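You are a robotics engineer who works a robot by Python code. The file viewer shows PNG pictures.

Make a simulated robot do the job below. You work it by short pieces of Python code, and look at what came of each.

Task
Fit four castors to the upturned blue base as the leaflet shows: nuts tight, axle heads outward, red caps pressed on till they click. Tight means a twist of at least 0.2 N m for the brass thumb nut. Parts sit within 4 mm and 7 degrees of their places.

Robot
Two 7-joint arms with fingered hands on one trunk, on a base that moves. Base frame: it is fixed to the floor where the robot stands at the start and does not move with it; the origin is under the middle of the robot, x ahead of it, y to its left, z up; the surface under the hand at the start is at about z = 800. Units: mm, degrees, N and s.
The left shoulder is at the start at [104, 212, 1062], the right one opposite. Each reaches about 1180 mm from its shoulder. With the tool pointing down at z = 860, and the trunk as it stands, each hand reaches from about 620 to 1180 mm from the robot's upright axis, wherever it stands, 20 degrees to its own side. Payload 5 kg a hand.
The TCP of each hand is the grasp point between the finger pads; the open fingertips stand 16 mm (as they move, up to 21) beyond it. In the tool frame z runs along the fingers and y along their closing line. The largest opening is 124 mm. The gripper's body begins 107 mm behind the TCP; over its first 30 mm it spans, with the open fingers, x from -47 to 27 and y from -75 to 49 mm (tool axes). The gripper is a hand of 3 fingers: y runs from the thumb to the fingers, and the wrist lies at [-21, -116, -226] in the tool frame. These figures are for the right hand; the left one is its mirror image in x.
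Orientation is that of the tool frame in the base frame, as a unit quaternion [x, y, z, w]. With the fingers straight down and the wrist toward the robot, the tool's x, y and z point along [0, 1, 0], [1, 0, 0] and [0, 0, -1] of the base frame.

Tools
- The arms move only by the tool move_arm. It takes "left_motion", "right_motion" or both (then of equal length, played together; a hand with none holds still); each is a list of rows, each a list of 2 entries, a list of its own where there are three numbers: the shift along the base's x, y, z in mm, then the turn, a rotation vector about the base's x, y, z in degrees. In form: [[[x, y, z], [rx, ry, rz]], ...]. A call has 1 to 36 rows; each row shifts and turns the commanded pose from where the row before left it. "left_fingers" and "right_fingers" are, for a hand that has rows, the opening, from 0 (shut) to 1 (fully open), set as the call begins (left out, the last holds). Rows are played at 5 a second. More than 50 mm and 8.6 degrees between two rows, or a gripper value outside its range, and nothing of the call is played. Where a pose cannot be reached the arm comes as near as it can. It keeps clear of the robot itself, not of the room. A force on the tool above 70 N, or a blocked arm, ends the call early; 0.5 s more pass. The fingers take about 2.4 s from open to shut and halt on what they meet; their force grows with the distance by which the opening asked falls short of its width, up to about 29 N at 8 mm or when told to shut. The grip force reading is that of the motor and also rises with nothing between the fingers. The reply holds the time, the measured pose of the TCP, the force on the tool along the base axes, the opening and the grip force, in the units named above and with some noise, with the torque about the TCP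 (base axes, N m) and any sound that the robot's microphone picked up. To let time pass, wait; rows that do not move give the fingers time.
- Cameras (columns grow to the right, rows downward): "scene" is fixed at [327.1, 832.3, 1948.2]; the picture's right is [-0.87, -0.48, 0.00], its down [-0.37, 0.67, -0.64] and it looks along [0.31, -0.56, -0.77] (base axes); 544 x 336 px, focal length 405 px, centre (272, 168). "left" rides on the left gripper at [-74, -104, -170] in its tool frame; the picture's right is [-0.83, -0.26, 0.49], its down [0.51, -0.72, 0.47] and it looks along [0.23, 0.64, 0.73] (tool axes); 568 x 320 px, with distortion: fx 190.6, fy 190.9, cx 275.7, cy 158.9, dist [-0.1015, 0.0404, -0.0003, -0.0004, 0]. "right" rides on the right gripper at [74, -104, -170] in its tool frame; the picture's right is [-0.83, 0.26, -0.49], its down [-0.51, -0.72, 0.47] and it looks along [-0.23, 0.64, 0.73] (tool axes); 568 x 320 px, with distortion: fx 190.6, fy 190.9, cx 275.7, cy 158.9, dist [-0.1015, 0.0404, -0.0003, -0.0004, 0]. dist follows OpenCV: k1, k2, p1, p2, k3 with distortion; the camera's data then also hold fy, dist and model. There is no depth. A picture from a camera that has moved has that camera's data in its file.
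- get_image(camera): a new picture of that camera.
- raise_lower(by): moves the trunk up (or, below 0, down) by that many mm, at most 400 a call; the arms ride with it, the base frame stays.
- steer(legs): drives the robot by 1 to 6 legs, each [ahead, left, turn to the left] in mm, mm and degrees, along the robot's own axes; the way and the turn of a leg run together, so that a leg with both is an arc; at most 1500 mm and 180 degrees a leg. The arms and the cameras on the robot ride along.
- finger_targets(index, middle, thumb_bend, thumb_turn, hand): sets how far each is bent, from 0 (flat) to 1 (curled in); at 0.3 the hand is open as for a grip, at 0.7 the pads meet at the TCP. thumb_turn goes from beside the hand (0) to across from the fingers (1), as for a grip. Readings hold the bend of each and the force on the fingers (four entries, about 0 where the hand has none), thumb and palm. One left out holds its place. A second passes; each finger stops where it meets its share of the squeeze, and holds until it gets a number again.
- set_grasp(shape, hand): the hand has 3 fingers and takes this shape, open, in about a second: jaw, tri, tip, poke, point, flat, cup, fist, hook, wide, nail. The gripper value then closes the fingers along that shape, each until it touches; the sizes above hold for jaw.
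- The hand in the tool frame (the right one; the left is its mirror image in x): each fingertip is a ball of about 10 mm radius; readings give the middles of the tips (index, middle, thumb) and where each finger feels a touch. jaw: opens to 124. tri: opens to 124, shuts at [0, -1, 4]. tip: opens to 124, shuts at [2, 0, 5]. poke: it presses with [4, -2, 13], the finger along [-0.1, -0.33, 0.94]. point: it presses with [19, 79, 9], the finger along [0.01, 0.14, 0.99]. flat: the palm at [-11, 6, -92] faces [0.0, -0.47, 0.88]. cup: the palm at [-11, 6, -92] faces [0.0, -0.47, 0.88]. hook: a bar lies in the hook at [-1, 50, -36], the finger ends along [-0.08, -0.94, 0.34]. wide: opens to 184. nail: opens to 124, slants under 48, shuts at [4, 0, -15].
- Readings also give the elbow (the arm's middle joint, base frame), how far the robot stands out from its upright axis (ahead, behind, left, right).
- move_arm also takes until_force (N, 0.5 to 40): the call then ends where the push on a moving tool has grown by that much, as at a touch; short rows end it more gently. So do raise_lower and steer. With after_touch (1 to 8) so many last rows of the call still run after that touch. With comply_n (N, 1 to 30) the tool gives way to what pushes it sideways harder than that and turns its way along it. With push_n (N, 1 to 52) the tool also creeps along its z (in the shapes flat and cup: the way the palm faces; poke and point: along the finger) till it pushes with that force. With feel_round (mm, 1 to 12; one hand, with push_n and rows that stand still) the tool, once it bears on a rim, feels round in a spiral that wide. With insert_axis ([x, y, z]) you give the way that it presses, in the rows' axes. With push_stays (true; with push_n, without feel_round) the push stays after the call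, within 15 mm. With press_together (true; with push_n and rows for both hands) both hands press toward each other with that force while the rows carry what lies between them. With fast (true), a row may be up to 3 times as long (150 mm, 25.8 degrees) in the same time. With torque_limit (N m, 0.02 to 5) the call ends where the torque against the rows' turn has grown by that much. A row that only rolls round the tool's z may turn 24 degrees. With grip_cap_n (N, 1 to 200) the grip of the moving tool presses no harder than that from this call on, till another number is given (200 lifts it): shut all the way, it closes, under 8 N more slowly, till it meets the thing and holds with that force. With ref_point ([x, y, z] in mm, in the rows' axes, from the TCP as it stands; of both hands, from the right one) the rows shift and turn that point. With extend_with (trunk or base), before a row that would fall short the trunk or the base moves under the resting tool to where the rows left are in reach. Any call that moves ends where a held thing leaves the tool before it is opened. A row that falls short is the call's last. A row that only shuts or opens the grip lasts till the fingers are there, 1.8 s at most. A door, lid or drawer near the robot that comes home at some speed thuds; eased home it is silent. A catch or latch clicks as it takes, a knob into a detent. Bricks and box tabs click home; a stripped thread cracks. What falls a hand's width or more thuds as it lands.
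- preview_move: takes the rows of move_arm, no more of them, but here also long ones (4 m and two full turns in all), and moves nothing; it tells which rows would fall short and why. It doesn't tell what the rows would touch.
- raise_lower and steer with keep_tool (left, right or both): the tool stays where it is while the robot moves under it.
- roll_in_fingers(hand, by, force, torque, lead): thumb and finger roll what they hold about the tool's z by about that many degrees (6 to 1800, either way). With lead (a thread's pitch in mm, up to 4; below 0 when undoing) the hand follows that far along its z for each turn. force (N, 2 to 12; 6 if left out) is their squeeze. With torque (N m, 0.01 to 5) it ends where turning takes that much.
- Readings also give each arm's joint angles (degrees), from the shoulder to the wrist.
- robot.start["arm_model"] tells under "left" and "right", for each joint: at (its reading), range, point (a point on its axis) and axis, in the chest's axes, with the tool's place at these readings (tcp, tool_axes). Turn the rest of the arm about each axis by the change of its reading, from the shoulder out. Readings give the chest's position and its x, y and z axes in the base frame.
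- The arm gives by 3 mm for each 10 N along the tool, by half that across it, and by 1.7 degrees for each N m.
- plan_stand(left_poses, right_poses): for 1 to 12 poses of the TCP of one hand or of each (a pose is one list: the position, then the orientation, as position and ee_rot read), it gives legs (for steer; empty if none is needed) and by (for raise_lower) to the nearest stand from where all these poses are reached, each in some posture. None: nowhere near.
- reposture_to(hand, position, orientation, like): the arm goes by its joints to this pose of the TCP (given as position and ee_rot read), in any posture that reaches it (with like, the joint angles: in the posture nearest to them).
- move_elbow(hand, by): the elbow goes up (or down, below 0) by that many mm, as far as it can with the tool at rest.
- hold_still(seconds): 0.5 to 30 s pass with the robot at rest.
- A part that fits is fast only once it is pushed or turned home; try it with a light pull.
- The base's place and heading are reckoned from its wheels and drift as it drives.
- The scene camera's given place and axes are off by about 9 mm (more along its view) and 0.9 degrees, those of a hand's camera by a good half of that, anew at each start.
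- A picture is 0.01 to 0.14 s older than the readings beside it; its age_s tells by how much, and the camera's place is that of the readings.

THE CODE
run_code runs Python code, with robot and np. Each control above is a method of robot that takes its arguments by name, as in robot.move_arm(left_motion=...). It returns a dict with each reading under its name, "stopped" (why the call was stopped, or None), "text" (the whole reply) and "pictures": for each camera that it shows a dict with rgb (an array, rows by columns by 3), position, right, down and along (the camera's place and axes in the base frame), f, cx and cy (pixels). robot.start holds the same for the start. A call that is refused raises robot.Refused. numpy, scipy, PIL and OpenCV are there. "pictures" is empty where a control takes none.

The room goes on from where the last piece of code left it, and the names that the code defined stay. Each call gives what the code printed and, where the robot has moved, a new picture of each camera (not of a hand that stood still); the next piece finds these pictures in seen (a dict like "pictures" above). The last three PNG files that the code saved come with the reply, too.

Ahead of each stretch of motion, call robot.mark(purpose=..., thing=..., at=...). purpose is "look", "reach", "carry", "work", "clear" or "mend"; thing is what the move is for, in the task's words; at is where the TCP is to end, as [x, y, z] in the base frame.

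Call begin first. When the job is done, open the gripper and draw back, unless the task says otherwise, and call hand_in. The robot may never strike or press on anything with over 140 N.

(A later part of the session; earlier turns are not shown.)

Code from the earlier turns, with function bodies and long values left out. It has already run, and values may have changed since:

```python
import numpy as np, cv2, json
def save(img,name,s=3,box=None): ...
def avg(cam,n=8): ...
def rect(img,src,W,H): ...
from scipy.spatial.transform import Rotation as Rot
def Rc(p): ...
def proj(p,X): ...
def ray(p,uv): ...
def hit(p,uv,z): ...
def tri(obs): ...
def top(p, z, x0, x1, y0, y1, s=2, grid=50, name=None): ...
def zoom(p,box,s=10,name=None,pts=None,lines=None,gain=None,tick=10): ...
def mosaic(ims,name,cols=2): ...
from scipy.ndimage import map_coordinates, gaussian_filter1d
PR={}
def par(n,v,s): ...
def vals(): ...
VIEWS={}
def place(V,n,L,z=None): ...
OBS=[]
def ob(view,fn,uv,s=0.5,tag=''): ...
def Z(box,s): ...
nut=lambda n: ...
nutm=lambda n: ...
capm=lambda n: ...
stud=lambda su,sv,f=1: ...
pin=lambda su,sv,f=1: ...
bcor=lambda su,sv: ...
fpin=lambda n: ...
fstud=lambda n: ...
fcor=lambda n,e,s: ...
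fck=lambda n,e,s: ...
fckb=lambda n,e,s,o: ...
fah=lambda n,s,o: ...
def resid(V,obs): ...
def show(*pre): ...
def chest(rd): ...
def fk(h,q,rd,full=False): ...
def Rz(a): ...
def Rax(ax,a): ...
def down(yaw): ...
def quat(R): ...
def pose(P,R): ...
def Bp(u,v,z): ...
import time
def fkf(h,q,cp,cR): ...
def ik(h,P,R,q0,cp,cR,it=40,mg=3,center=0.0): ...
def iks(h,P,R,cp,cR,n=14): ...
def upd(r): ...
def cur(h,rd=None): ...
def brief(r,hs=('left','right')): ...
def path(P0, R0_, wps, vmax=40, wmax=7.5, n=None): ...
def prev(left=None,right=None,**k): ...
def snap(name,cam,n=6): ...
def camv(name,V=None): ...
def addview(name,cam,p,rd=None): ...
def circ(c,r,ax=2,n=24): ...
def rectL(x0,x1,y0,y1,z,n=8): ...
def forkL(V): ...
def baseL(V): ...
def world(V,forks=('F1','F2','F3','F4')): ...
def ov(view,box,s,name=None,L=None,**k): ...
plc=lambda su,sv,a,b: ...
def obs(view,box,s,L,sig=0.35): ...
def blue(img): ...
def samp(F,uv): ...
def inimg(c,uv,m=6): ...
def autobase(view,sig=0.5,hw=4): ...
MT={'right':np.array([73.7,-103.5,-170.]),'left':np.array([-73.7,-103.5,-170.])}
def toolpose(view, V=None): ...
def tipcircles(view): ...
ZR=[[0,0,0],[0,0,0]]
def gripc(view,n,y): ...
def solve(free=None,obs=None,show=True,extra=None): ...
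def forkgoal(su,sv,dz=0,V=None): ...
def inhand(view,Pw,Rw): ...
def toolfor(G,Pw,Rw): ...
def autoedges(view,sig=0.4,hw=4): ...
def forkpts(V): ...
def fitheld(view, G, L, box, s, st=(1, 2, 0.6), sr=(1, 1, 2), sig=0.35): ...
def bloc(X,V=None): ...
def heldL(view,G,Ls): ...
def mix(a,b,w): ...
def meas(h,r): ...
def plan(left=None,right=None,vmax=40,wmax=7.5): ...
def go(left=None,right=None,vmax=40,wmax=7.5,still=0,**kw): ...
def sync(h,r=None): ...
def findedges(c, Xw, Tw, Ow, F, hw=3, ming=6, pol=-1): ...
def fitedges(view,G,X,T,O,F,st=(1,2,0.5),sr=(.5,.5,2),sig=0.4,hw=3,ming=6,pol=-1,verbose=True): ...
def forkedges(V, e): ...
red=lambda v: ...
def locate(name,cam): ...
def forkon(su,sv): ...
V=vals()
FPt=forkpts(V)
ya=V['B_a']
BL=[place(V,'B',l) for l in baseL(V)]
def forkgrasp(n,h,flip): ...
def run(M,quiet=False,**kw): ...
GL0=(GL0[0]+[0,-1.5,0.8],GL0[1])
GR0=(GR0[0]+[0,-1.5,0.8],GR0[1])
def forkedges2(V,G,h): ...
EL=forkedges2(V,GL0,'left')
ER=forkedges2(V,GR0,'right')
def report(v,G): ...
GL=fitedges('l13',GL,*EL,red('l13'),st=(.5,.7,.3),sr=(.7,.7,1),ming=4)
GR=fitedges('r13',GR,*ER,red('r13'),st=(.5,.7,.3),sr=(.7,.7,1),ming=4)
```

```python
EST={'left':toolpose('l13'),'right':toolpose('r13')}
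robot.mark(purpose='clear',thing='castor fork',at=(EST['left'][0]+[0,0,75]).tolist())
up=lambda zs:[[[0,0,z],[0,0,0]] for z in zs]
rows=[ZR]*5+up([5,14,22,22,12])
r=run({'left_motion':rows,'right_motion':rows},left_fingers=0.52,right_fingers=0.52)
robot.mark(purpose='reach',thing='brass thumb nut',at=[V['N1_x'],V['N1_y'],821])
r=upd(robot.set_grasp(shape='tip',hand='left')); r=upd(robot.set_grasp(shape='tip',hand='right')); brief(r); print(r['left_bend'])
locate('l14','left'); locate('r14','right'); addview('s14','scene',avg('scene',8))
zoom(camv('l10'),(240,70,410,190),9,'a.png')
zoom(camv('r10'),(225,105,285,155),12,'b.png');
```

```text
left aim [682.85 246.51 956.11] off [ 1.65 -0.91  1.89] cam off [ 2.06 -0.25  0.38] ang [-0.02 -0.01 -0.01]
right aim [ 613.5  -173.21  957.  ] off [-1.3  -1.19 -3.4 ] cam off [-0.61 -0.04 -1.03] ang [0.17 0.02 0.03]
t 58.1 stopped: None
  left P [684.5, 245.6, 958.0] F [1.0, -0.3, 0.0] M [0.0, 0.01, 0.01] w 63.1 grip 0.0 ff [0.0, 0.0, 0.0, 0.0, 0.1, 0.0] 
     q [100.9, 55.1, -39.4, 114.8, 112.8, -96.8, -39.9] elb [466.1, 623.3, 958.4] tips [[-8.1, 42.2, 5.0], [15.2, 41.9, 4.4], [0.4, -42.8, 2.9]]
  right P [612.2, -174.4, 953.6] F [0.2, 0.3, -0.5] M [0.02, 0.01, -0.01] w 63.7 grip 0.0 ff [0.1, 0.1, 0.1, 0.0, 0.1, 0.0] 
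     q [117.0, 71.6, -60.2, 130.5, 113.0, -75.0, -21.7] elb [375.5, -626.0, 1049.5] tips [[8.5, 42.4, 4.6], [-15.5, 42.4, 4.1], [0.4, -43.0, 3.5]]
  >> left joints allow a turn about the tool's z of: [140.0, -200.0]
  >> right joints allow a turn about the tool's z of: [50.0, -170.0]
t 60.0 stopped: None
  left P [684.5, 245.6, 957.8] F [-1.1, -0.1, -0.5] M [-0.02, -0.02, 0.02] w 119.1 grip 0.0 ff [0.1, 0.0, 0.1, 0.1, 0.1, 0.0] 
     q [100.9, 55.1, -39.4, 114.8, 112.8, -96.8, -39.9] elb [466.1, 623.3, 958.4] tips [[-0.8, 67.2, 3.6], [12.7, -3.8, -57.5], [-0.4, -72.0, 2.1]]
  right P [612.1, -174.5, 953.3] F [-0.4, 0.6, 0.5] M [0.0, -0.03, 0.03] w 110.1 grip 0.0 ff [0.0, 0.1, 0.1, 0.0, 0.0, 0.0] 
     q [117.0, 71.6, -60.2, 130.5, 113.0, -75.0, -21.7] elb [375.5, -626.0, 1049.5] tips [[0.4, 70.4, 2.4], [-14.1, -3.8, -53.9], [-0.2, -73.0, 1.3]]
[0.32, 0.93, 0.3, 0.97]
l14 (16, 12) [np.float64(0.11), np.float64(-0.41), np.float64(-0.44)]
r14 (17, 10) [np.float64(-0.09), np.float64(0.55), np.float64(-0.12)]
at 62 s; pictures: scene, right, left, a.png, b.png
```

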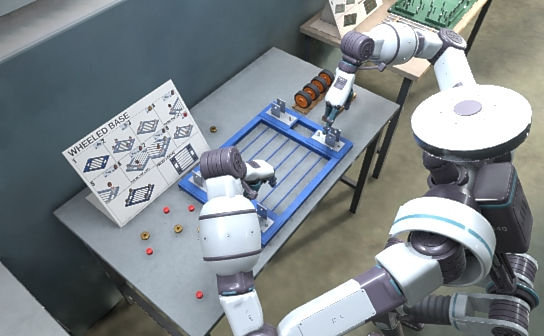

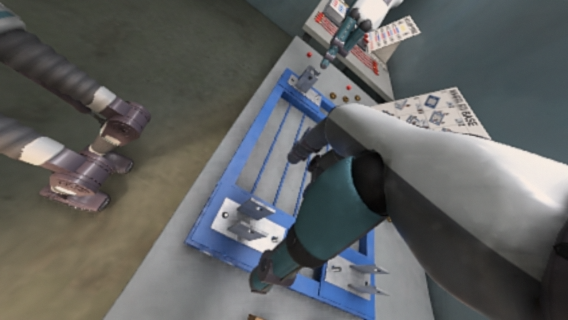

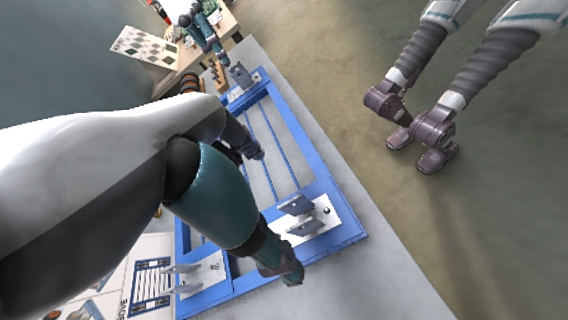

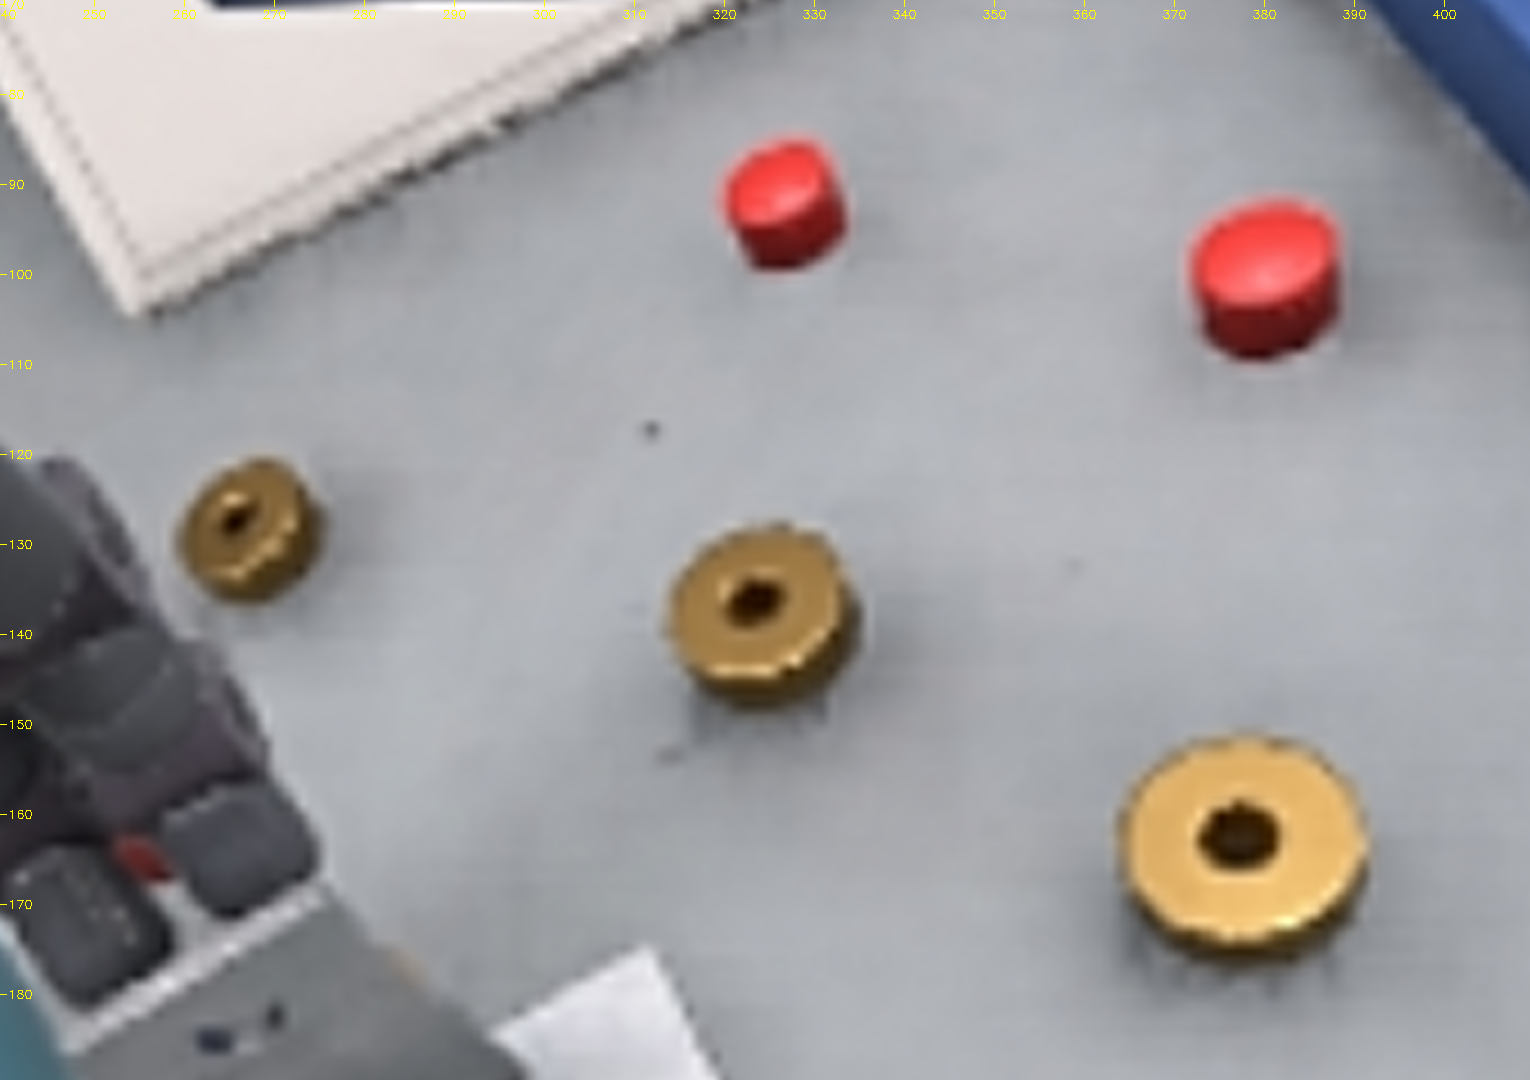

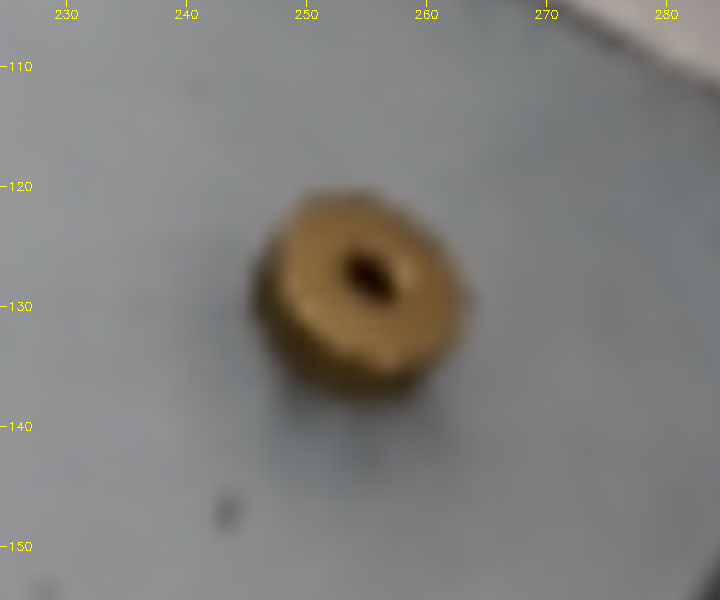

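```python
par('NR',14,2); par('KR',10,2); par('NZ0',0.5,3); par('NHs',12,3)
def silh(c,Xw,ndir=16,hw=2.5,minc=25):
    # Xw: surface points of a convex thing; returns indices of the outline points, measured places, normals
    uv=proj(c,Xw); img=c['rgb'].astype(float); idx=[];ms=[];nms=[]
    t=np.arange(-hw-1.5,hw+1.51,0.125)
    for a in np.arange(ndir)*2*np.pi/ndir:
        n=np.array([np.cos(a),np.sin(a)]); i=(uv@n).argmax()
        if not inimg(c,uv[i:i+1],5)[0]: continue
        G=uv[i]+t[:,None]*n; col=np.stack([samp(img[...,k],G) for k in range(3)],1)
        bg=col[-4:].mean(0)
        if bg.mean()<85 or np.ptp(bg)>35: continue
        g=np.linalg.norm(gaussian_filter1d(col,4,axis=0,order=1,mode='nearest'),axis=1)*8
        g[np.abs(t)>hw]=0; k=g.argmax()
        if g[k]<minc or abs(t[k])>hw-0.2: continue
        idx.append(i); ms.append(uv[i]+t[k]*n); nms.append(n)
    return np.array(idx,int),np.array(ms),np.array(nms)
TH=np.arange(72)*2*np.pi/72; CS=np.stack([np.cos(TH),np.sin(TH)],1)
def cylfn(n,idx=slice(None)):
    def f(V):
        if n[0]=='N': r,z0,z1=V['NR'],V['NZ0'],V['NHs']
        else: r,z0,z1=V['KR'],0,V['KH']
        xy=np.array([V[n+'_x'],V[n+'_y']])+r*CS
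        return np.vstack([np.c_[xy,np.full(72,V['zt']+z0)],np.c_[xy,np.full(72,V['zt']+z1)]])[idx]
    return f
def addcyl(view,n):
    OBS[:]=[o for o in OBS if not(o[0]==view and o[5]=='sil'+n)]
    idx,ms,nm=silh(camv(view),cylfn(n)(vals()))
    if len(idx)>5: OBS.append([view,cylfn(n,idx),ms,nm,0.4,'sil'+n])
    return len(idx)
obs('l10',(240,70),9,[(nut('N1'),(1240,836),'N1'),(nut('N2'),(753,601),'N2'),(nut('N3'),(235,519),'N3')],0.3)
obs('r10',(225,105),12,[(nut('N4'),(369,277),'N4')],0.3)
obs('l10',(380,0),7,[(plc(1,1,0,1),(427,672),'pl'),(stud(1,1,1),(838,255),'stud')],0.8)
autobase('r10'); autoedges('r10')
pairs=[(v,n) for v in ('l10','l3','l2','l1') for n in ('N1','N2','N3','C1','C2') if not(v=='l1' and n=='N3')]+[('r10','N4'),('r1','N4'),('l1','N4')]+[('s14',n) for n in ('N3','N4','C1','C2','C3','C4')]+[('s0',n) for n in ('N1','N2','N3','C1','C2','C3','C4')]
fr=lambda k:k[0] in 'NK' or k[:2] in('C1','C2','C3','C4') or k.startswith(('vl10_','vr10_'))
for rep in range(3):
    print([addcyl(*p) for p in pairs]); solve(free=fr,obs=[o for o in OBS if o[5].startswith(('sil','N','C')) or o[0] in('l10','r10')],show=rep==2)
show('N','K','C1','C2','C3','C4'); V=vals()
def cyl(n): X=cylfn(n)(V); return [X[:72],X[72:]]
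ov('l10',(240,70,410,190),9,'a.png',sum([cyl(n) for n in ('N1','N2','N3','C1','C2')],[]));
```

```text
[14, 16, 16, 16, 16, 16, 16, 16, 16, 16, 16, 16, 16, 16, 16, 16, 10, 15, 12, 16, 16, 14, 12, 16, 16, 16, 16, 16, 8, 11, 12, 16, 16, 16, 16]
[12, 14, 16, 16, 16, 16, 16, 16, 16, 16, 14, 16, 14, 16, 16, 16, 12, 16, 16, 15, 16, 14, 10, 14, 16, 16, 16, 16, 8, 8, 8, 16, 16, 16, 16]
[13, 13, 16, 16, 16, 15, 16, 16, 16, 16, 14, 16, 14, 16, 16, 16, 12, 16, 16, 15, 16, 14, 8, 14, 16, 16, 16, 16, 8, 8, 8, 16, 16, 16, 16]
cost 361.1 n 597 extra []
big l1 silN2 [1.45 1.58 1.46 0.97]
big l1 silC2 [1.98 2.1  2.09 1.96]
big s0 silN1 [0.69 0.68 1.31 1.44]
big s0 silN2 [-0.9   1.23  1.35  1.36]
NH=13.35±0.31; KH=11.20±0.30; N1_x=835.52±0.17; N1_y=353.95±0.12; N2_x=902.53±0.22; N2_y=388.29±0.14; N3_x=979.30±0.33; N3_y=459.03±0.19; N4_x=1051.17±0.23; N4_y=-36.36±0.20; C1_x=912.66±0.19; C1_y=303.19±0.12; C2_x=980.82±0.23; C2_y=349.37±0.14; C3_x=932.65±0.36; C3_y=494.75±0.32; C4_x=717.97±0.31; C4_y=534.99±0.28; NR=12.10±0.10; KR=9.12±0.09; NZ0=2.77±0.26; NHs=14.42±0.25
at 62 s; pictures: a.png
```

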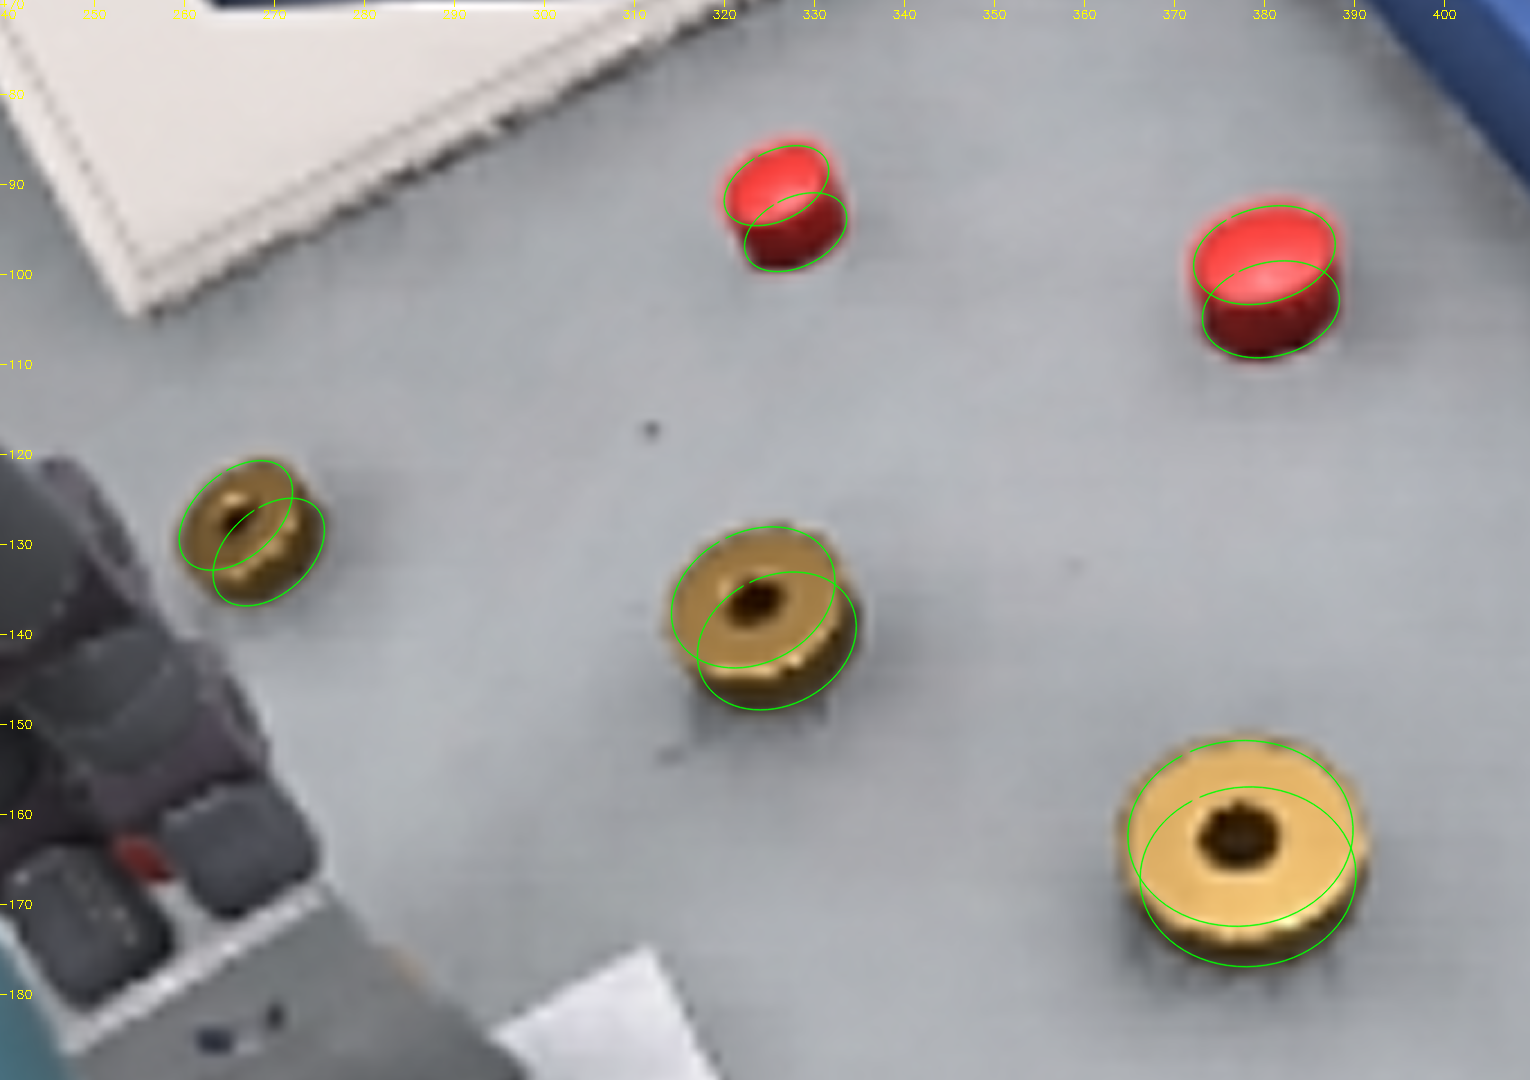

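```python
OBS[:]=[o for o in OBS if not o[5].startswith('sil')]
POS={n:np.array([V[n+'_x'],V[n+'_y']]) for n in ('N1','N2','N3','N4','C1','C2','C3','C4')}
zt=V['zt']
EST={'left':toolpose('l14'),'right':toolpose('r14')}
Pl,Rl=EST['left']; Pr,Rr=EST['right']
gl=(np.r_[POS['N2'],zt+40],down(-80)); gr=(np.r_[POS['N4'],zt+40],down(60))
WL=[(np.array([790,345,945]),down(-90)),(gl[0]+[-8,-3,45],gl[1]),gl]
WR=[(np.array([830,-110,962]),down(72)),(gr[0]+[-25,-8,60],gr[1]),gr]
prev(left=WL,right=WR)
robot.mark(purpose='reach',thing='brass thumb nut',at=np.r_[POS['N2'],zt+14].tolist())
r=go(left=WL,right=WR,left_fingers=0.36,right_fingers=0.36)
snap('l15','left'); snap('r15','right')
mosaic([ov('l15',(240,150,340,250),8,None,world(V,())+tipcircles('l15')),ov('r15',(215,155,315,255),8,None,world(V,())+tipcircles('r15'))],'a.png')
```

```text
15 rows; every row is in reach
left fingertips at the last pose, as now bent (base frame): [[912.0, 323.0, 843.0], [913.0, 395.0, 904.0], [888.0, 460.0, 845.0]]
right fingertips at the last pose, as now bent (base frame): [[1086.0, 25.0, 843.0], [1060.0, -46.0, 903.0], [1014.0, -98.0, 845.0]]
left aim [902.53 388.29 846.74] off [-2.93  0.01 -0.34] cam off [-2.1   0.62 -0.34] ang [ 0.02  0.24 -0.13]
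right aim [1051.17  -36.36  846.74] off [1.63 1.66 0.16] cam off [1.16 2.25 1.19] ang [-0.13  0.03 -0.25]
t 67.4 stopped: None
  left P [899.6, 388.3, 846.4] F [1.2, 0.5, 0.6] M [0.02, 0.01, -0.01] w 43.8 grip 0.1 ff [0.0, 0.1, 0.1, 0.0, 0.1, 0.1] 
     q [99.4, 50.4, -42.5, 78.7, 99.4, -91.3, -57.2] elb [493.7, 594.1, 935.0] tips [[-0.4, 32.4, 5.2], [12.7, -3.8, -57.5], [0.4, -33.0, 3.4]]
  right P [1052.8, -34.7, 846.9] F [0.9, -0.2, -0.5] M [-0.02, -0.06, -0.02] w 45.3 grip 0.0 ff [0.0, 0.0, 0.0, 0.1, 0.0, 0.0] 
     q [119.1, 26.7, -72.2, 63.6, 93.1, -65.8, -27.3] elb [633.8, -364.7, 1008.8] tips [[1.1, 30.8, 5.4], [-12.6, -3.4, -55.2], [-0.2, -32.3, 3.0]]
  >> left joints allow a turn about the tool's z of: [110.0, -220.0]
  >> right joints allow a turn about the tool's z of: [170.0, -50.0]
at 67 s; pictures: scene, right, left, a.png
```

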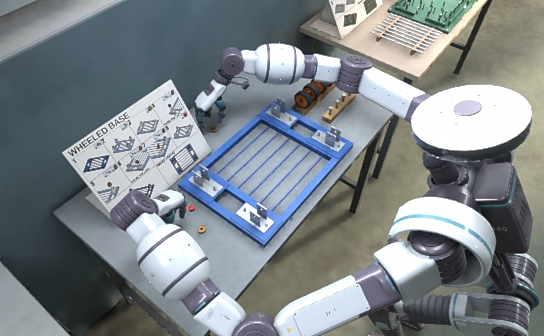

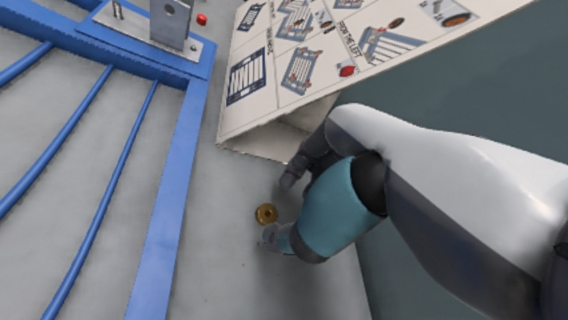

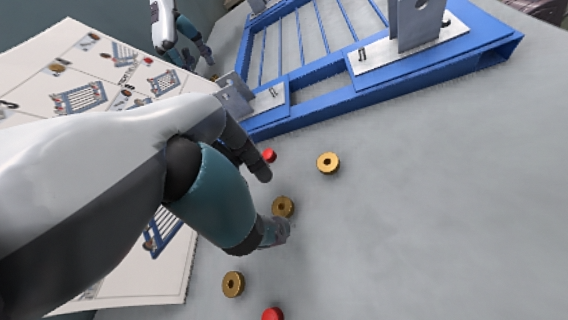

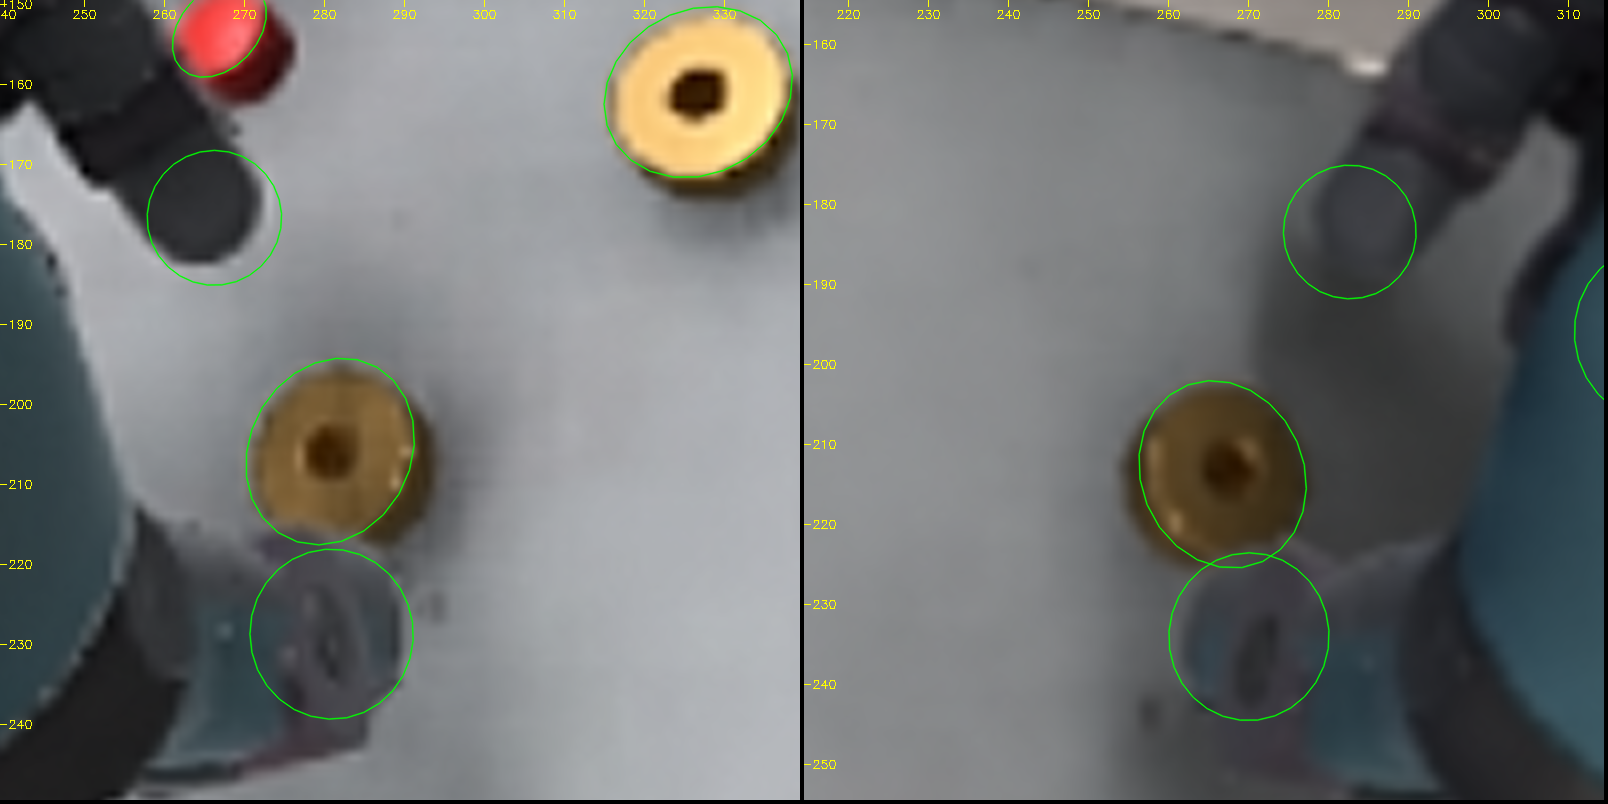

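```python
obs('l15',(240,150),8,[(nut('N2'),(331,452),'N2'),(nut('N1'),(697,94),'N1')],0.3)
obs('r15',(215,155),8,[(nut('N4'),(1228-804,468),'N4')],0.3)
solve(free=lambda k:k.startswith(('vl15_','vr15_')),obs=[o for o in OBS if o[0] in('l15','r15')])
EST={'left':toolpose('l15'),'right':toolpose('r15')}
r=go(left=[(np.r_[POS['N2'],zt+27],gl[1]),(np.r_[POS['N2'],zt+6],gl[1])],vmax=3,until_force=3)
robot.mark(purpose='reach',thing='brass thumb nut',at=np.r_[POS['N4'],zt+14].tolist())
r=go(right=[(np.r_[POS['N4'],zt+27],gr[1]),(np.r_[POS['N4'],zt+6],gr[1])],vmax=3,until_force=3)
snap('l16','left'); snap('r16','right')
mosaic([ov('l16',(240,150,340,250),8,None,world(V,())+tipcircles('l16')),ov('r16',(215,155,315,255),8,None,world(V,())+tipcircles('r16'))],'a.png')
print(EST['left'][0],EST['right'][0])
```

```text
cost 1.3 n 6 extra []
left aim [902.53 388.29 812.74] off [ 0.17 -0.69  3.46] cam off [-0.99 -0.9   3.97] ang [ 0.11 -0.24  0.31]
t 70.7 stopped: stopped in row 14 (left hand): the force on the tool changed by as much as was asked; the commanded pose now lies on the row's line, as far along as the tool got
  left P [902.7, 387.6, 816.2] F [0.4, -0.4, 0.3] M [-0.02, 0.01, 0.03] w 43.6 grip 0.0 ff [0.5, 0.0, 0.0, 0.0, 0.1, 0.0] 
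     q [96.9, 50.3, -42.3, 78.7, 98.2, -89.1, -58.4] elb [486.0, 592.2, 919.4] tips [[-0.4, 32.4, 5.2], [12.7, -3.8, -57.5], [0.4, -33.0, 3.4]]
  >> left joints allow a turn about the tool's z of: [120.0, -220.0]
  >> stopped in row 14 (left hand): the force on the tool changed by as much as was asked; the commanded pose now lies on the row's line, as far along as the tool got
right aim [1051.17  -36.36  812.74] off [0.63 0.06 2.96] cam off [ 1.83 -0.84  6.4 ] ang [-0.09  0.04 -0.25]
t 73.9 stopped: stopped in row 13 (right hand): the force on the tool changed by as much as was asked; the commanded pose now lies on the row's line, as far along as the tool got
  right P [1051.8, -36.3, 815.7] F [-0.1, -0.5, -0.5] M [0.01, -0.02, 0.02] w 45.4 grip 0.1 ff [0.5, 0.0, 0.2, 0.1, 0.1, 0.1] 
     q [116.8, 26.8, -71.9, 63.7, 92.1, -64.3, -28.1] elb [629.8, -368.3, 993.1] tips [[1.0, 32.0, 5.3], [-12.6, -3.4, -55.2], [-0.2, -32.3, 3.0]]
  >> right joints allow a turn about the tool's z of: [170.0, -50.0]
  >> stopped in row 13 (right hand): the force on the tool changed by as much as was asked; the commanded pose now lies on the row's line, as far along as the tool got
[902.12 387.49 816.45] [1052.4   -36.75  817.42]
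at 74 s; pictures: scene, right, left, a.png
```

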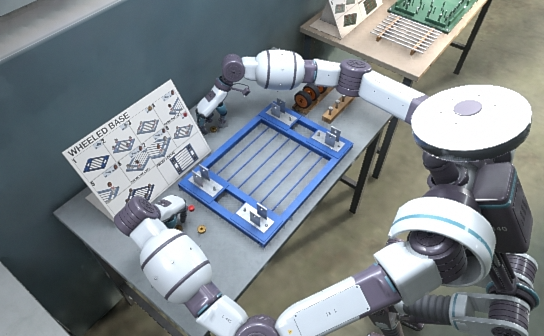

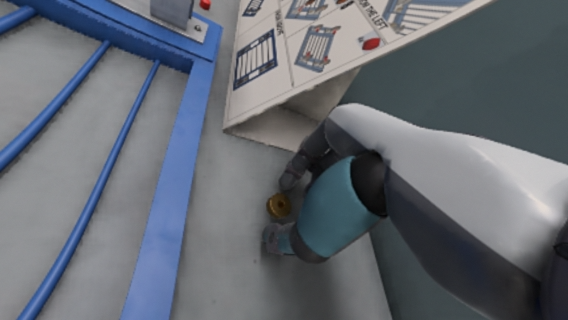

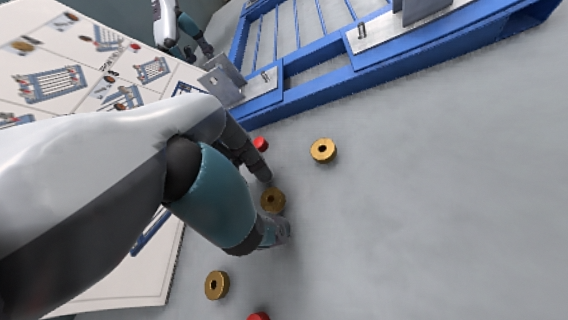

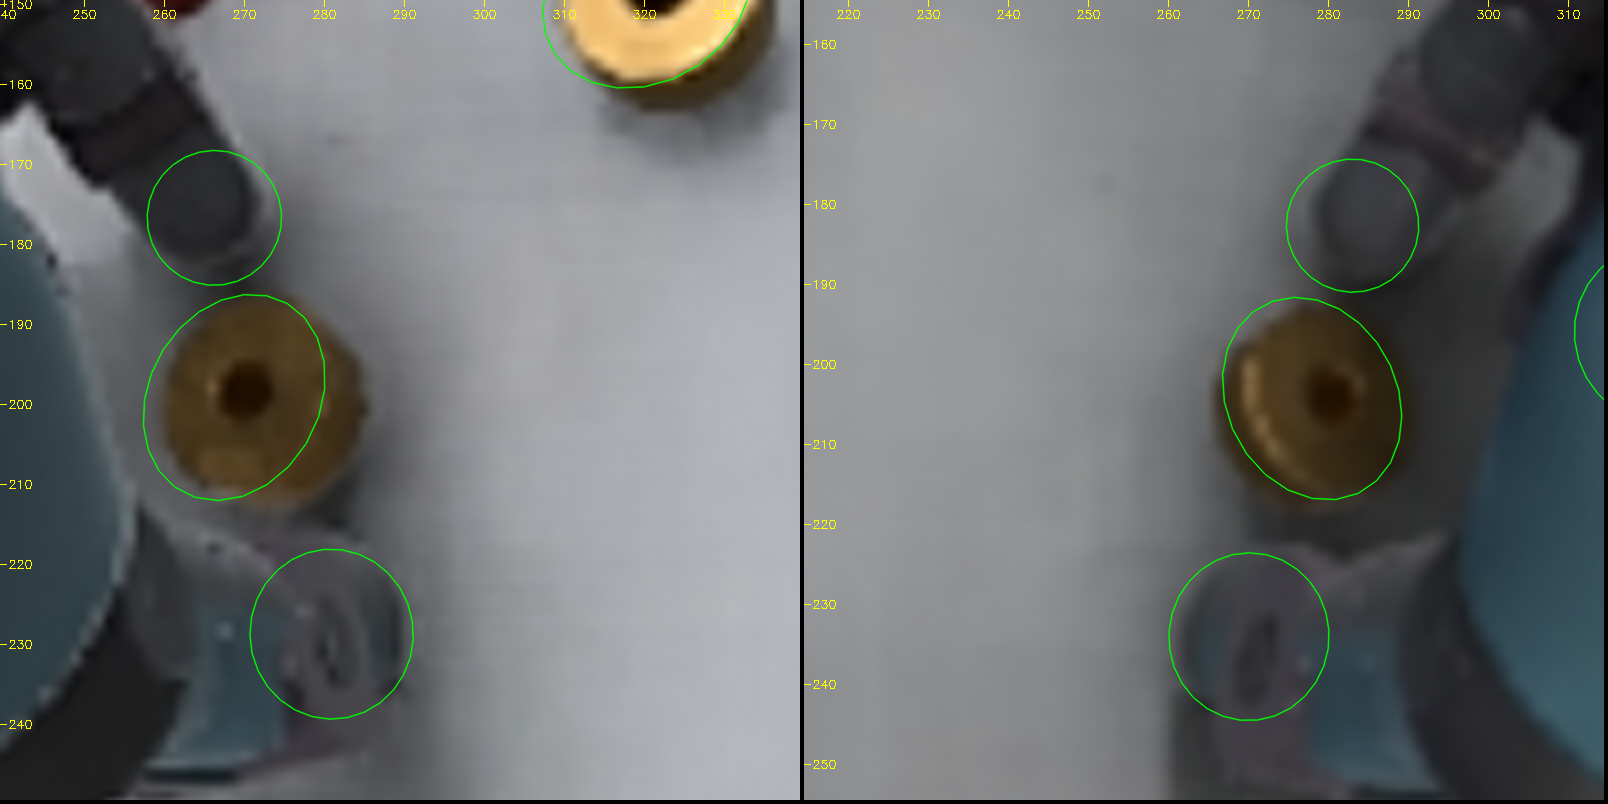

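```python
PR['zt'][1:]=[803.2,0.7]
def tipfn(view,i):
    t=np.array(VIEWS[view]['rd'][VIEWS[view]['cam']+'_fingertips'][i])
    def f(V): P,R=toolpose(view,V); return (P+R@t)[None]
    return f
obs('l15',(240,150),8,[(tipfn('l15',0),(205,208),'tip')],1.0); obs('r15',(215,155),8,[(tipfn('r15',0),(563,217),'tip')],1.0)
obs('l16',(240,150),8,[(nut('N2'),(246,390),'N2')],0.3); obs('r16',(215,155),8,[(nut('N4'),(1331-804,396),'N4')],0.3)
for v in ('l15','r15','l16','r16'): print(autobase(v),autoedges(v))
t=time.time(); solve(); print(time.time()-t); show('zt','B_','left','right','N','K')
V=vals(); zt=V['zt']; FPt=forkpts(V); ya=V['B_a']; U=Rz(ya)[:,0]; Vv=Rz(ya)[:,1]; BL=[place(V,'B',l) for l in baseL(V)]
for n in ('N1','N2','N3','N4'): POS[n]=np.array([V[n+'_x'],V[n+'_y']])
EST={'left':toolpose('l16'),'right':toolpose('r16')}
for h,n in (('left','N2'),('right','N4')):
    P,R=EST[h]; print(h,P,R.T@(np.r_[POS[n],zt]-P))
```

```text
33 9
6 5
26 9
1 5
cost 211.6 n 1534 extra [[0.4], [1.2]]
big l2 F1k [-1.1  -0.64]
big l11 bc [-1.83 -1.03]
87.043048620224
left_t0=0.17±0.43; left_r0=0.55±0.04; left_t1=0.26±0.43; left_r1=-0.56±0.04; left_t2=7.67±0.54; left_r2=-0.39±0.04; right_t0=-2.09±0.45; right_r0=0.31±0.04; right_t1=-6.20±0.46; right_r1=-0.29±0.05; right_t2=4.77±0.55; right_r2=-0.13±0.04; zt=803.21±0.61; B_x=772.78±0.20; B_y=15.51±0.20; B_a=-9.34±0.03; NH=13.54±0.50; KH=12.12±1.47; N1_x=835.14±0.36; N1_y=354.28±0.33; N2_x=901.96±0.44; N2_y=388.69±0.35; N3_x=980.12±0.82; N3_y=460.04±0.55; N4_x=1051.75±0.49; N4_y=-36.35±0.47; NR=14.00±2.00; KR=10.00±2.00; NZ0=0.50±3.00; NHs=12.00±3.00
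left [902.14 387.86 816.97] [-0.09 -0.81 13.75]
right [1051.96  -36.74  818.59] [ 0.38  0.26 15.38]
at 74 s; pictures: none, as the robot has not moved
```

```python
rows=[[[0,0,0.4],[0,0,0]]]+[ZR]*6
r=run({'left_motion':rows,'right_motion':rows},left_fingers=0.0,right_fingers=0.0,grip_cap_n=10)
snap('l17','left'); snap('r17','right')
mosaic([ov('l17',(245,160,305,235),12,None,[],gain=1),ov('r17',(245,165,305,240),12,None,[],gain=1)],'a.png')
```

```text
left aim [902.14 387.86 817.37] off [ 1.16 -0.96  0.83] cam off [ 2.22  0.11 -1.5 ] ang [ 0.08  0.04 -0.04]
right aim [1051.96  -36.74  818.99] off [-0.26  0.54 -3.19] cam off [ 0.97 -0.34  0.28] ang [ 0.01 -0.04 -0.02]
t 76.7 stopped: None
  left P [903.3, 386.9, 818.2] F [0.4, -0.9, -0.2] M [0.03, 0.04, 0.02] w 20.3 grip 9.9 ff [8.5, 0.0, 0.0, 0.0, 8.5, 0.0] 
     q [97.1, 50.2, -42.4, 78.6, 98.1, -89.2, -58.4] elb [486.7, 595.1, 924.3] tips [[-2.0, 17.8, 4.5], [12.8, -2.3, -71.1], [-0.5, -23.3, 2.2]]
  right P [1051.7, -36.2, 815.8] F [0.3, -0.3, 1.6] M [0.04, -0.04, -0.01] w 24.0 grip 10.1 ff [10.4, 0.0, 0.0, 0.0, 8.8, 0.1] 
     q [116.8, 26.9, -71.9, 63.7, 92.1, -64.3, -28.0] elb [629.8, -368.3, 993.1] tips [[2.2, 20.3, 4.7], [-13.2, -3.2, -71.2], [-0.1, -20.3, 2.9]]
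  >> left joints allow a turn about the tool's z of: [120.0, -220.0]
  >> right joints allow a turn about the tool's z of: [170.0, -50.0]
at 77 s; pictures: scene, right, left, a.png
```

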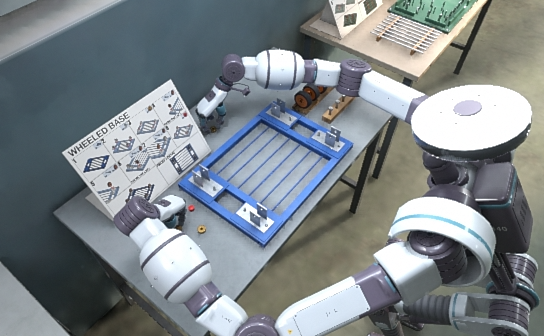

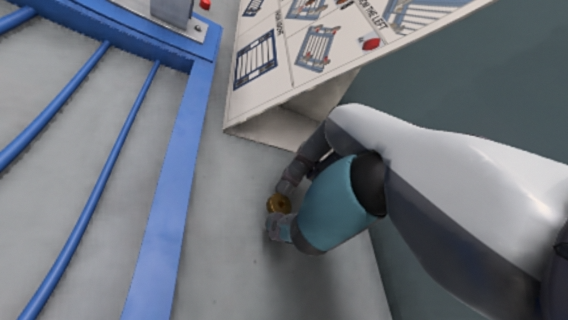

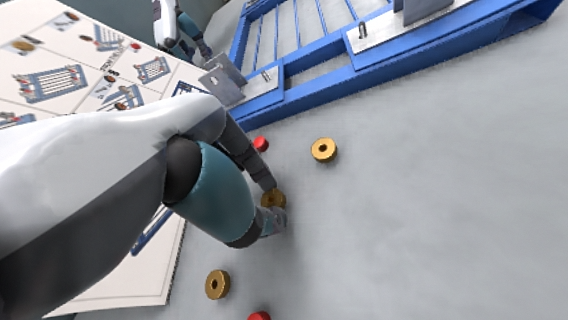

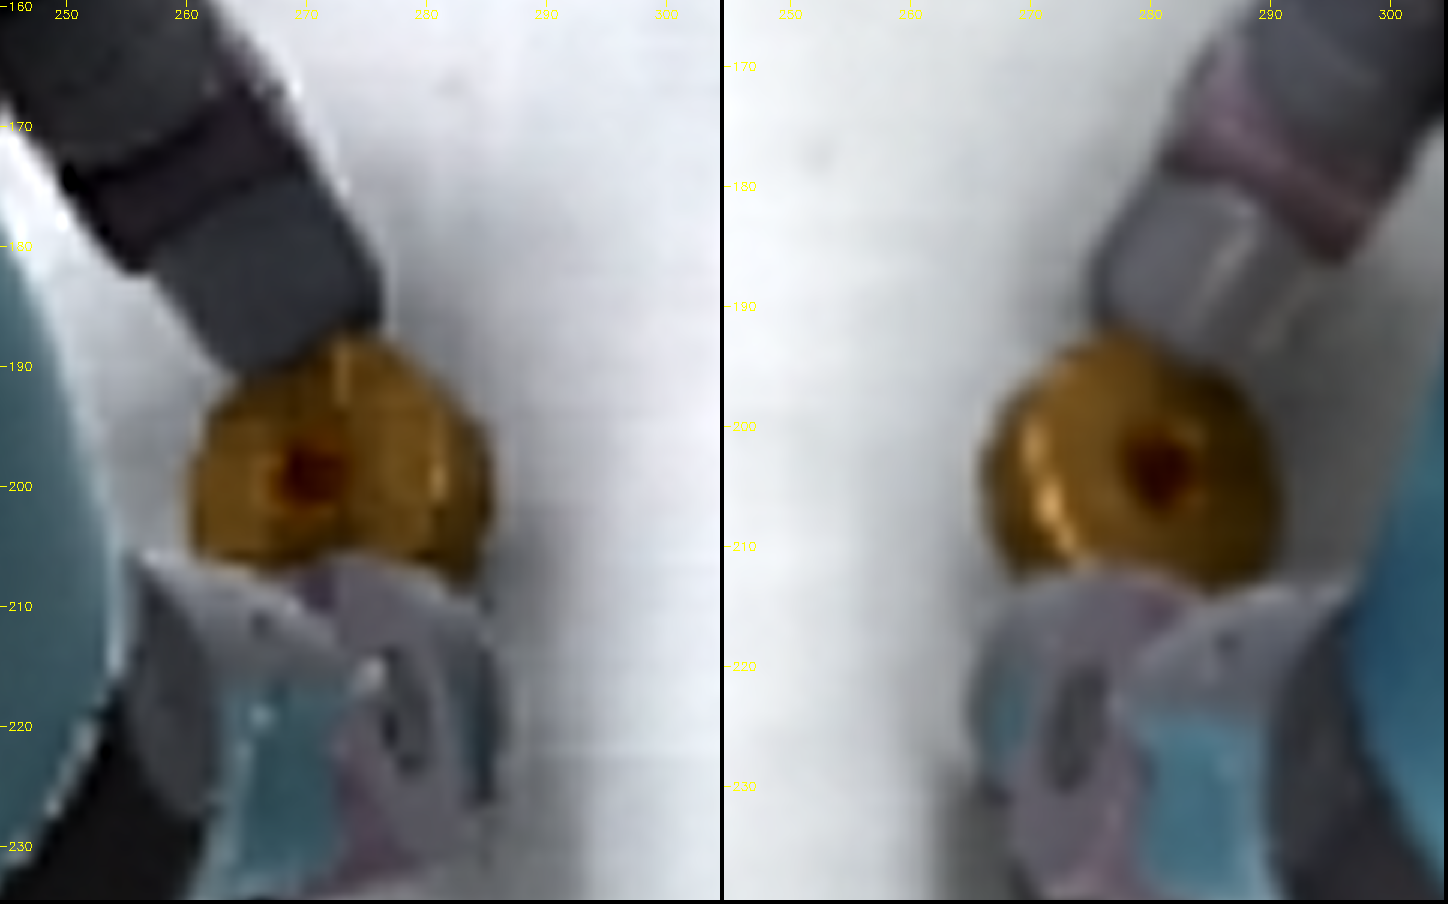

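```python
def studtop(su,sv): return stud(su,sv,1)(V)[0]
def ray_tool(view,uv,zt_):
    c=camv(view); P,R=toolpose(view); o=R.T@(c['position']-P); d=R.T@ray(c,uv); return o+d*(zt_-o[2])/d[2]
NH=13.6
NG={'left':ray_tool('l17',Z((245,160),12)(311,474),14.0-NH),'right':ray_tool('r17',Z((245,165),12)(1160-724,469),15.2-NH)}; print(NG)
def nutpose(h,su,sv,gap,yaw):
    R=down(yaw); return studtop(su,sv)+[0,0,gap+NH]-R@NG[h],R
YN={'left':ya-80,'right':ya+95}
tl=nutpose('left',1,1,9,YN['left']); tr=nutpose('right',1,-1,9,YN['right'])
Pl,Rl=EST['left']; Pr,Rr=EST['right']
WL=[(Pl+[0,0,25],Rl),(Pl+[-25,-50,85],Rl),(tl[0]+[-3,12,35],tl[1]),tl]
WR=[(Pr+[0,0,25],Rr),(Pr+[-70,-15,95],Rz(6)@Rr),(tr[0]+[15,45,55],Rz(-4)@tr[1]),(tr[0]+[0,3,25],tr[1]),tr]
prev(left=WL,right=WR)
robot.mark(purpose='carry',thing='brass thumb nut',at=nutpose('left',1,1,0,YN['left'])[0].tolist())
r=go(left=WL,right=WR,vmax=35,still=1)
locate('l18','left'); locate('r18','right')
FL=lambda:[forkon(a,b)(l,V) for a in(1,-1) for b in (1,-1) for l in forkL(V)]
mosaic([ov('l18',(235,160,335,260),7,None,[],gain=1),ov('l18',(235,160,335,260),7,None,BL+FL(),gain=1),ov('r18',(215,165,315,265),7,None,[],gain=1),ov('r18',(215,165,315,265),7,None,BL+FL(),gain=1)],'a.png')
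```

```text
{'left': array([-0.34, -1.75,  0.4 ]), 'right': array([-0.33,  0.95,  1.6 ])}
13 rows; every row is in reach
left fingertips at the last pose, as now bent (base frame): [[872.0, 198.0, 869.0], [887.0, 218.0, 945.0], [874.0, 238.0, 871.0]]
right fingertips at the last pose, as now bent (base frame): [[802.0, -188.0, 867.0], [816.0, -212.0, 943.0], [802.0, -229.0, 869.0]]
left aim [874.23 214.77 873.67] off [ 0.67 -0.67  1.33] cam off [-0.38 -0.35  1.15] ang [ 0.11 -0.09 -0.05]
right aim [ 803.77 -208.21  874.87] off [-1.97  0.91 -1.17] cam off [-2.27  0.49  0.12] ang [ 0.13 -0.05  0.34]
t 80.2 stopped: None
  left P [874.9, 214.1, 875.0] F [0.7, 0.8, 0.1] M [0.02, 0.01, -0.02] w 20.3 grip 10.2 ff [8.4, 0.1, 0.0, 0.1, 8.4, 0.0] 
     q [101.6, 40.9, -45.0, 88.7, 97.3, -91.6, -47.3] elb [545.4, 534.9, 923.8] tips [[-2.0, 17.8, 4.5], [12.8, -2.3, -71.1], [-0.5, -23.3, 2.2]]
  right P [801.8, -207.3, 873.7] F [-0.1, 0.0, -1.0] M [0.02, -0.02, -0.01] w 24.1 grip 9.9 ff [8.3, 0.1, 0.0, 0.0, 8.7, 0.0] 
     q [110.6, 58.8, -63.5, 101.4, 110.3, -77.2, -45.8] elb [461.1, -576.3, 999.6] tips [[2.2, 20.3, 4.7], [-13.2, -3.2, -71.2], [0.8, -20.5, 3.1]]
  >> left joints allow a turn about the tool's z of: [130.0, -210.0]
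  >> right joints allow a turn about the tool's z of: [200.0, -140.0]
l18 (61, 11) [np.float64(-0.05), np.float64(0.0), np.float64(-0.27)]
r18 (51, 10) [np.float64(-0.0), np.float64(0.15), np.float64(-0.33)]
at 80 s; pictures: scene, right, left, a.png
```

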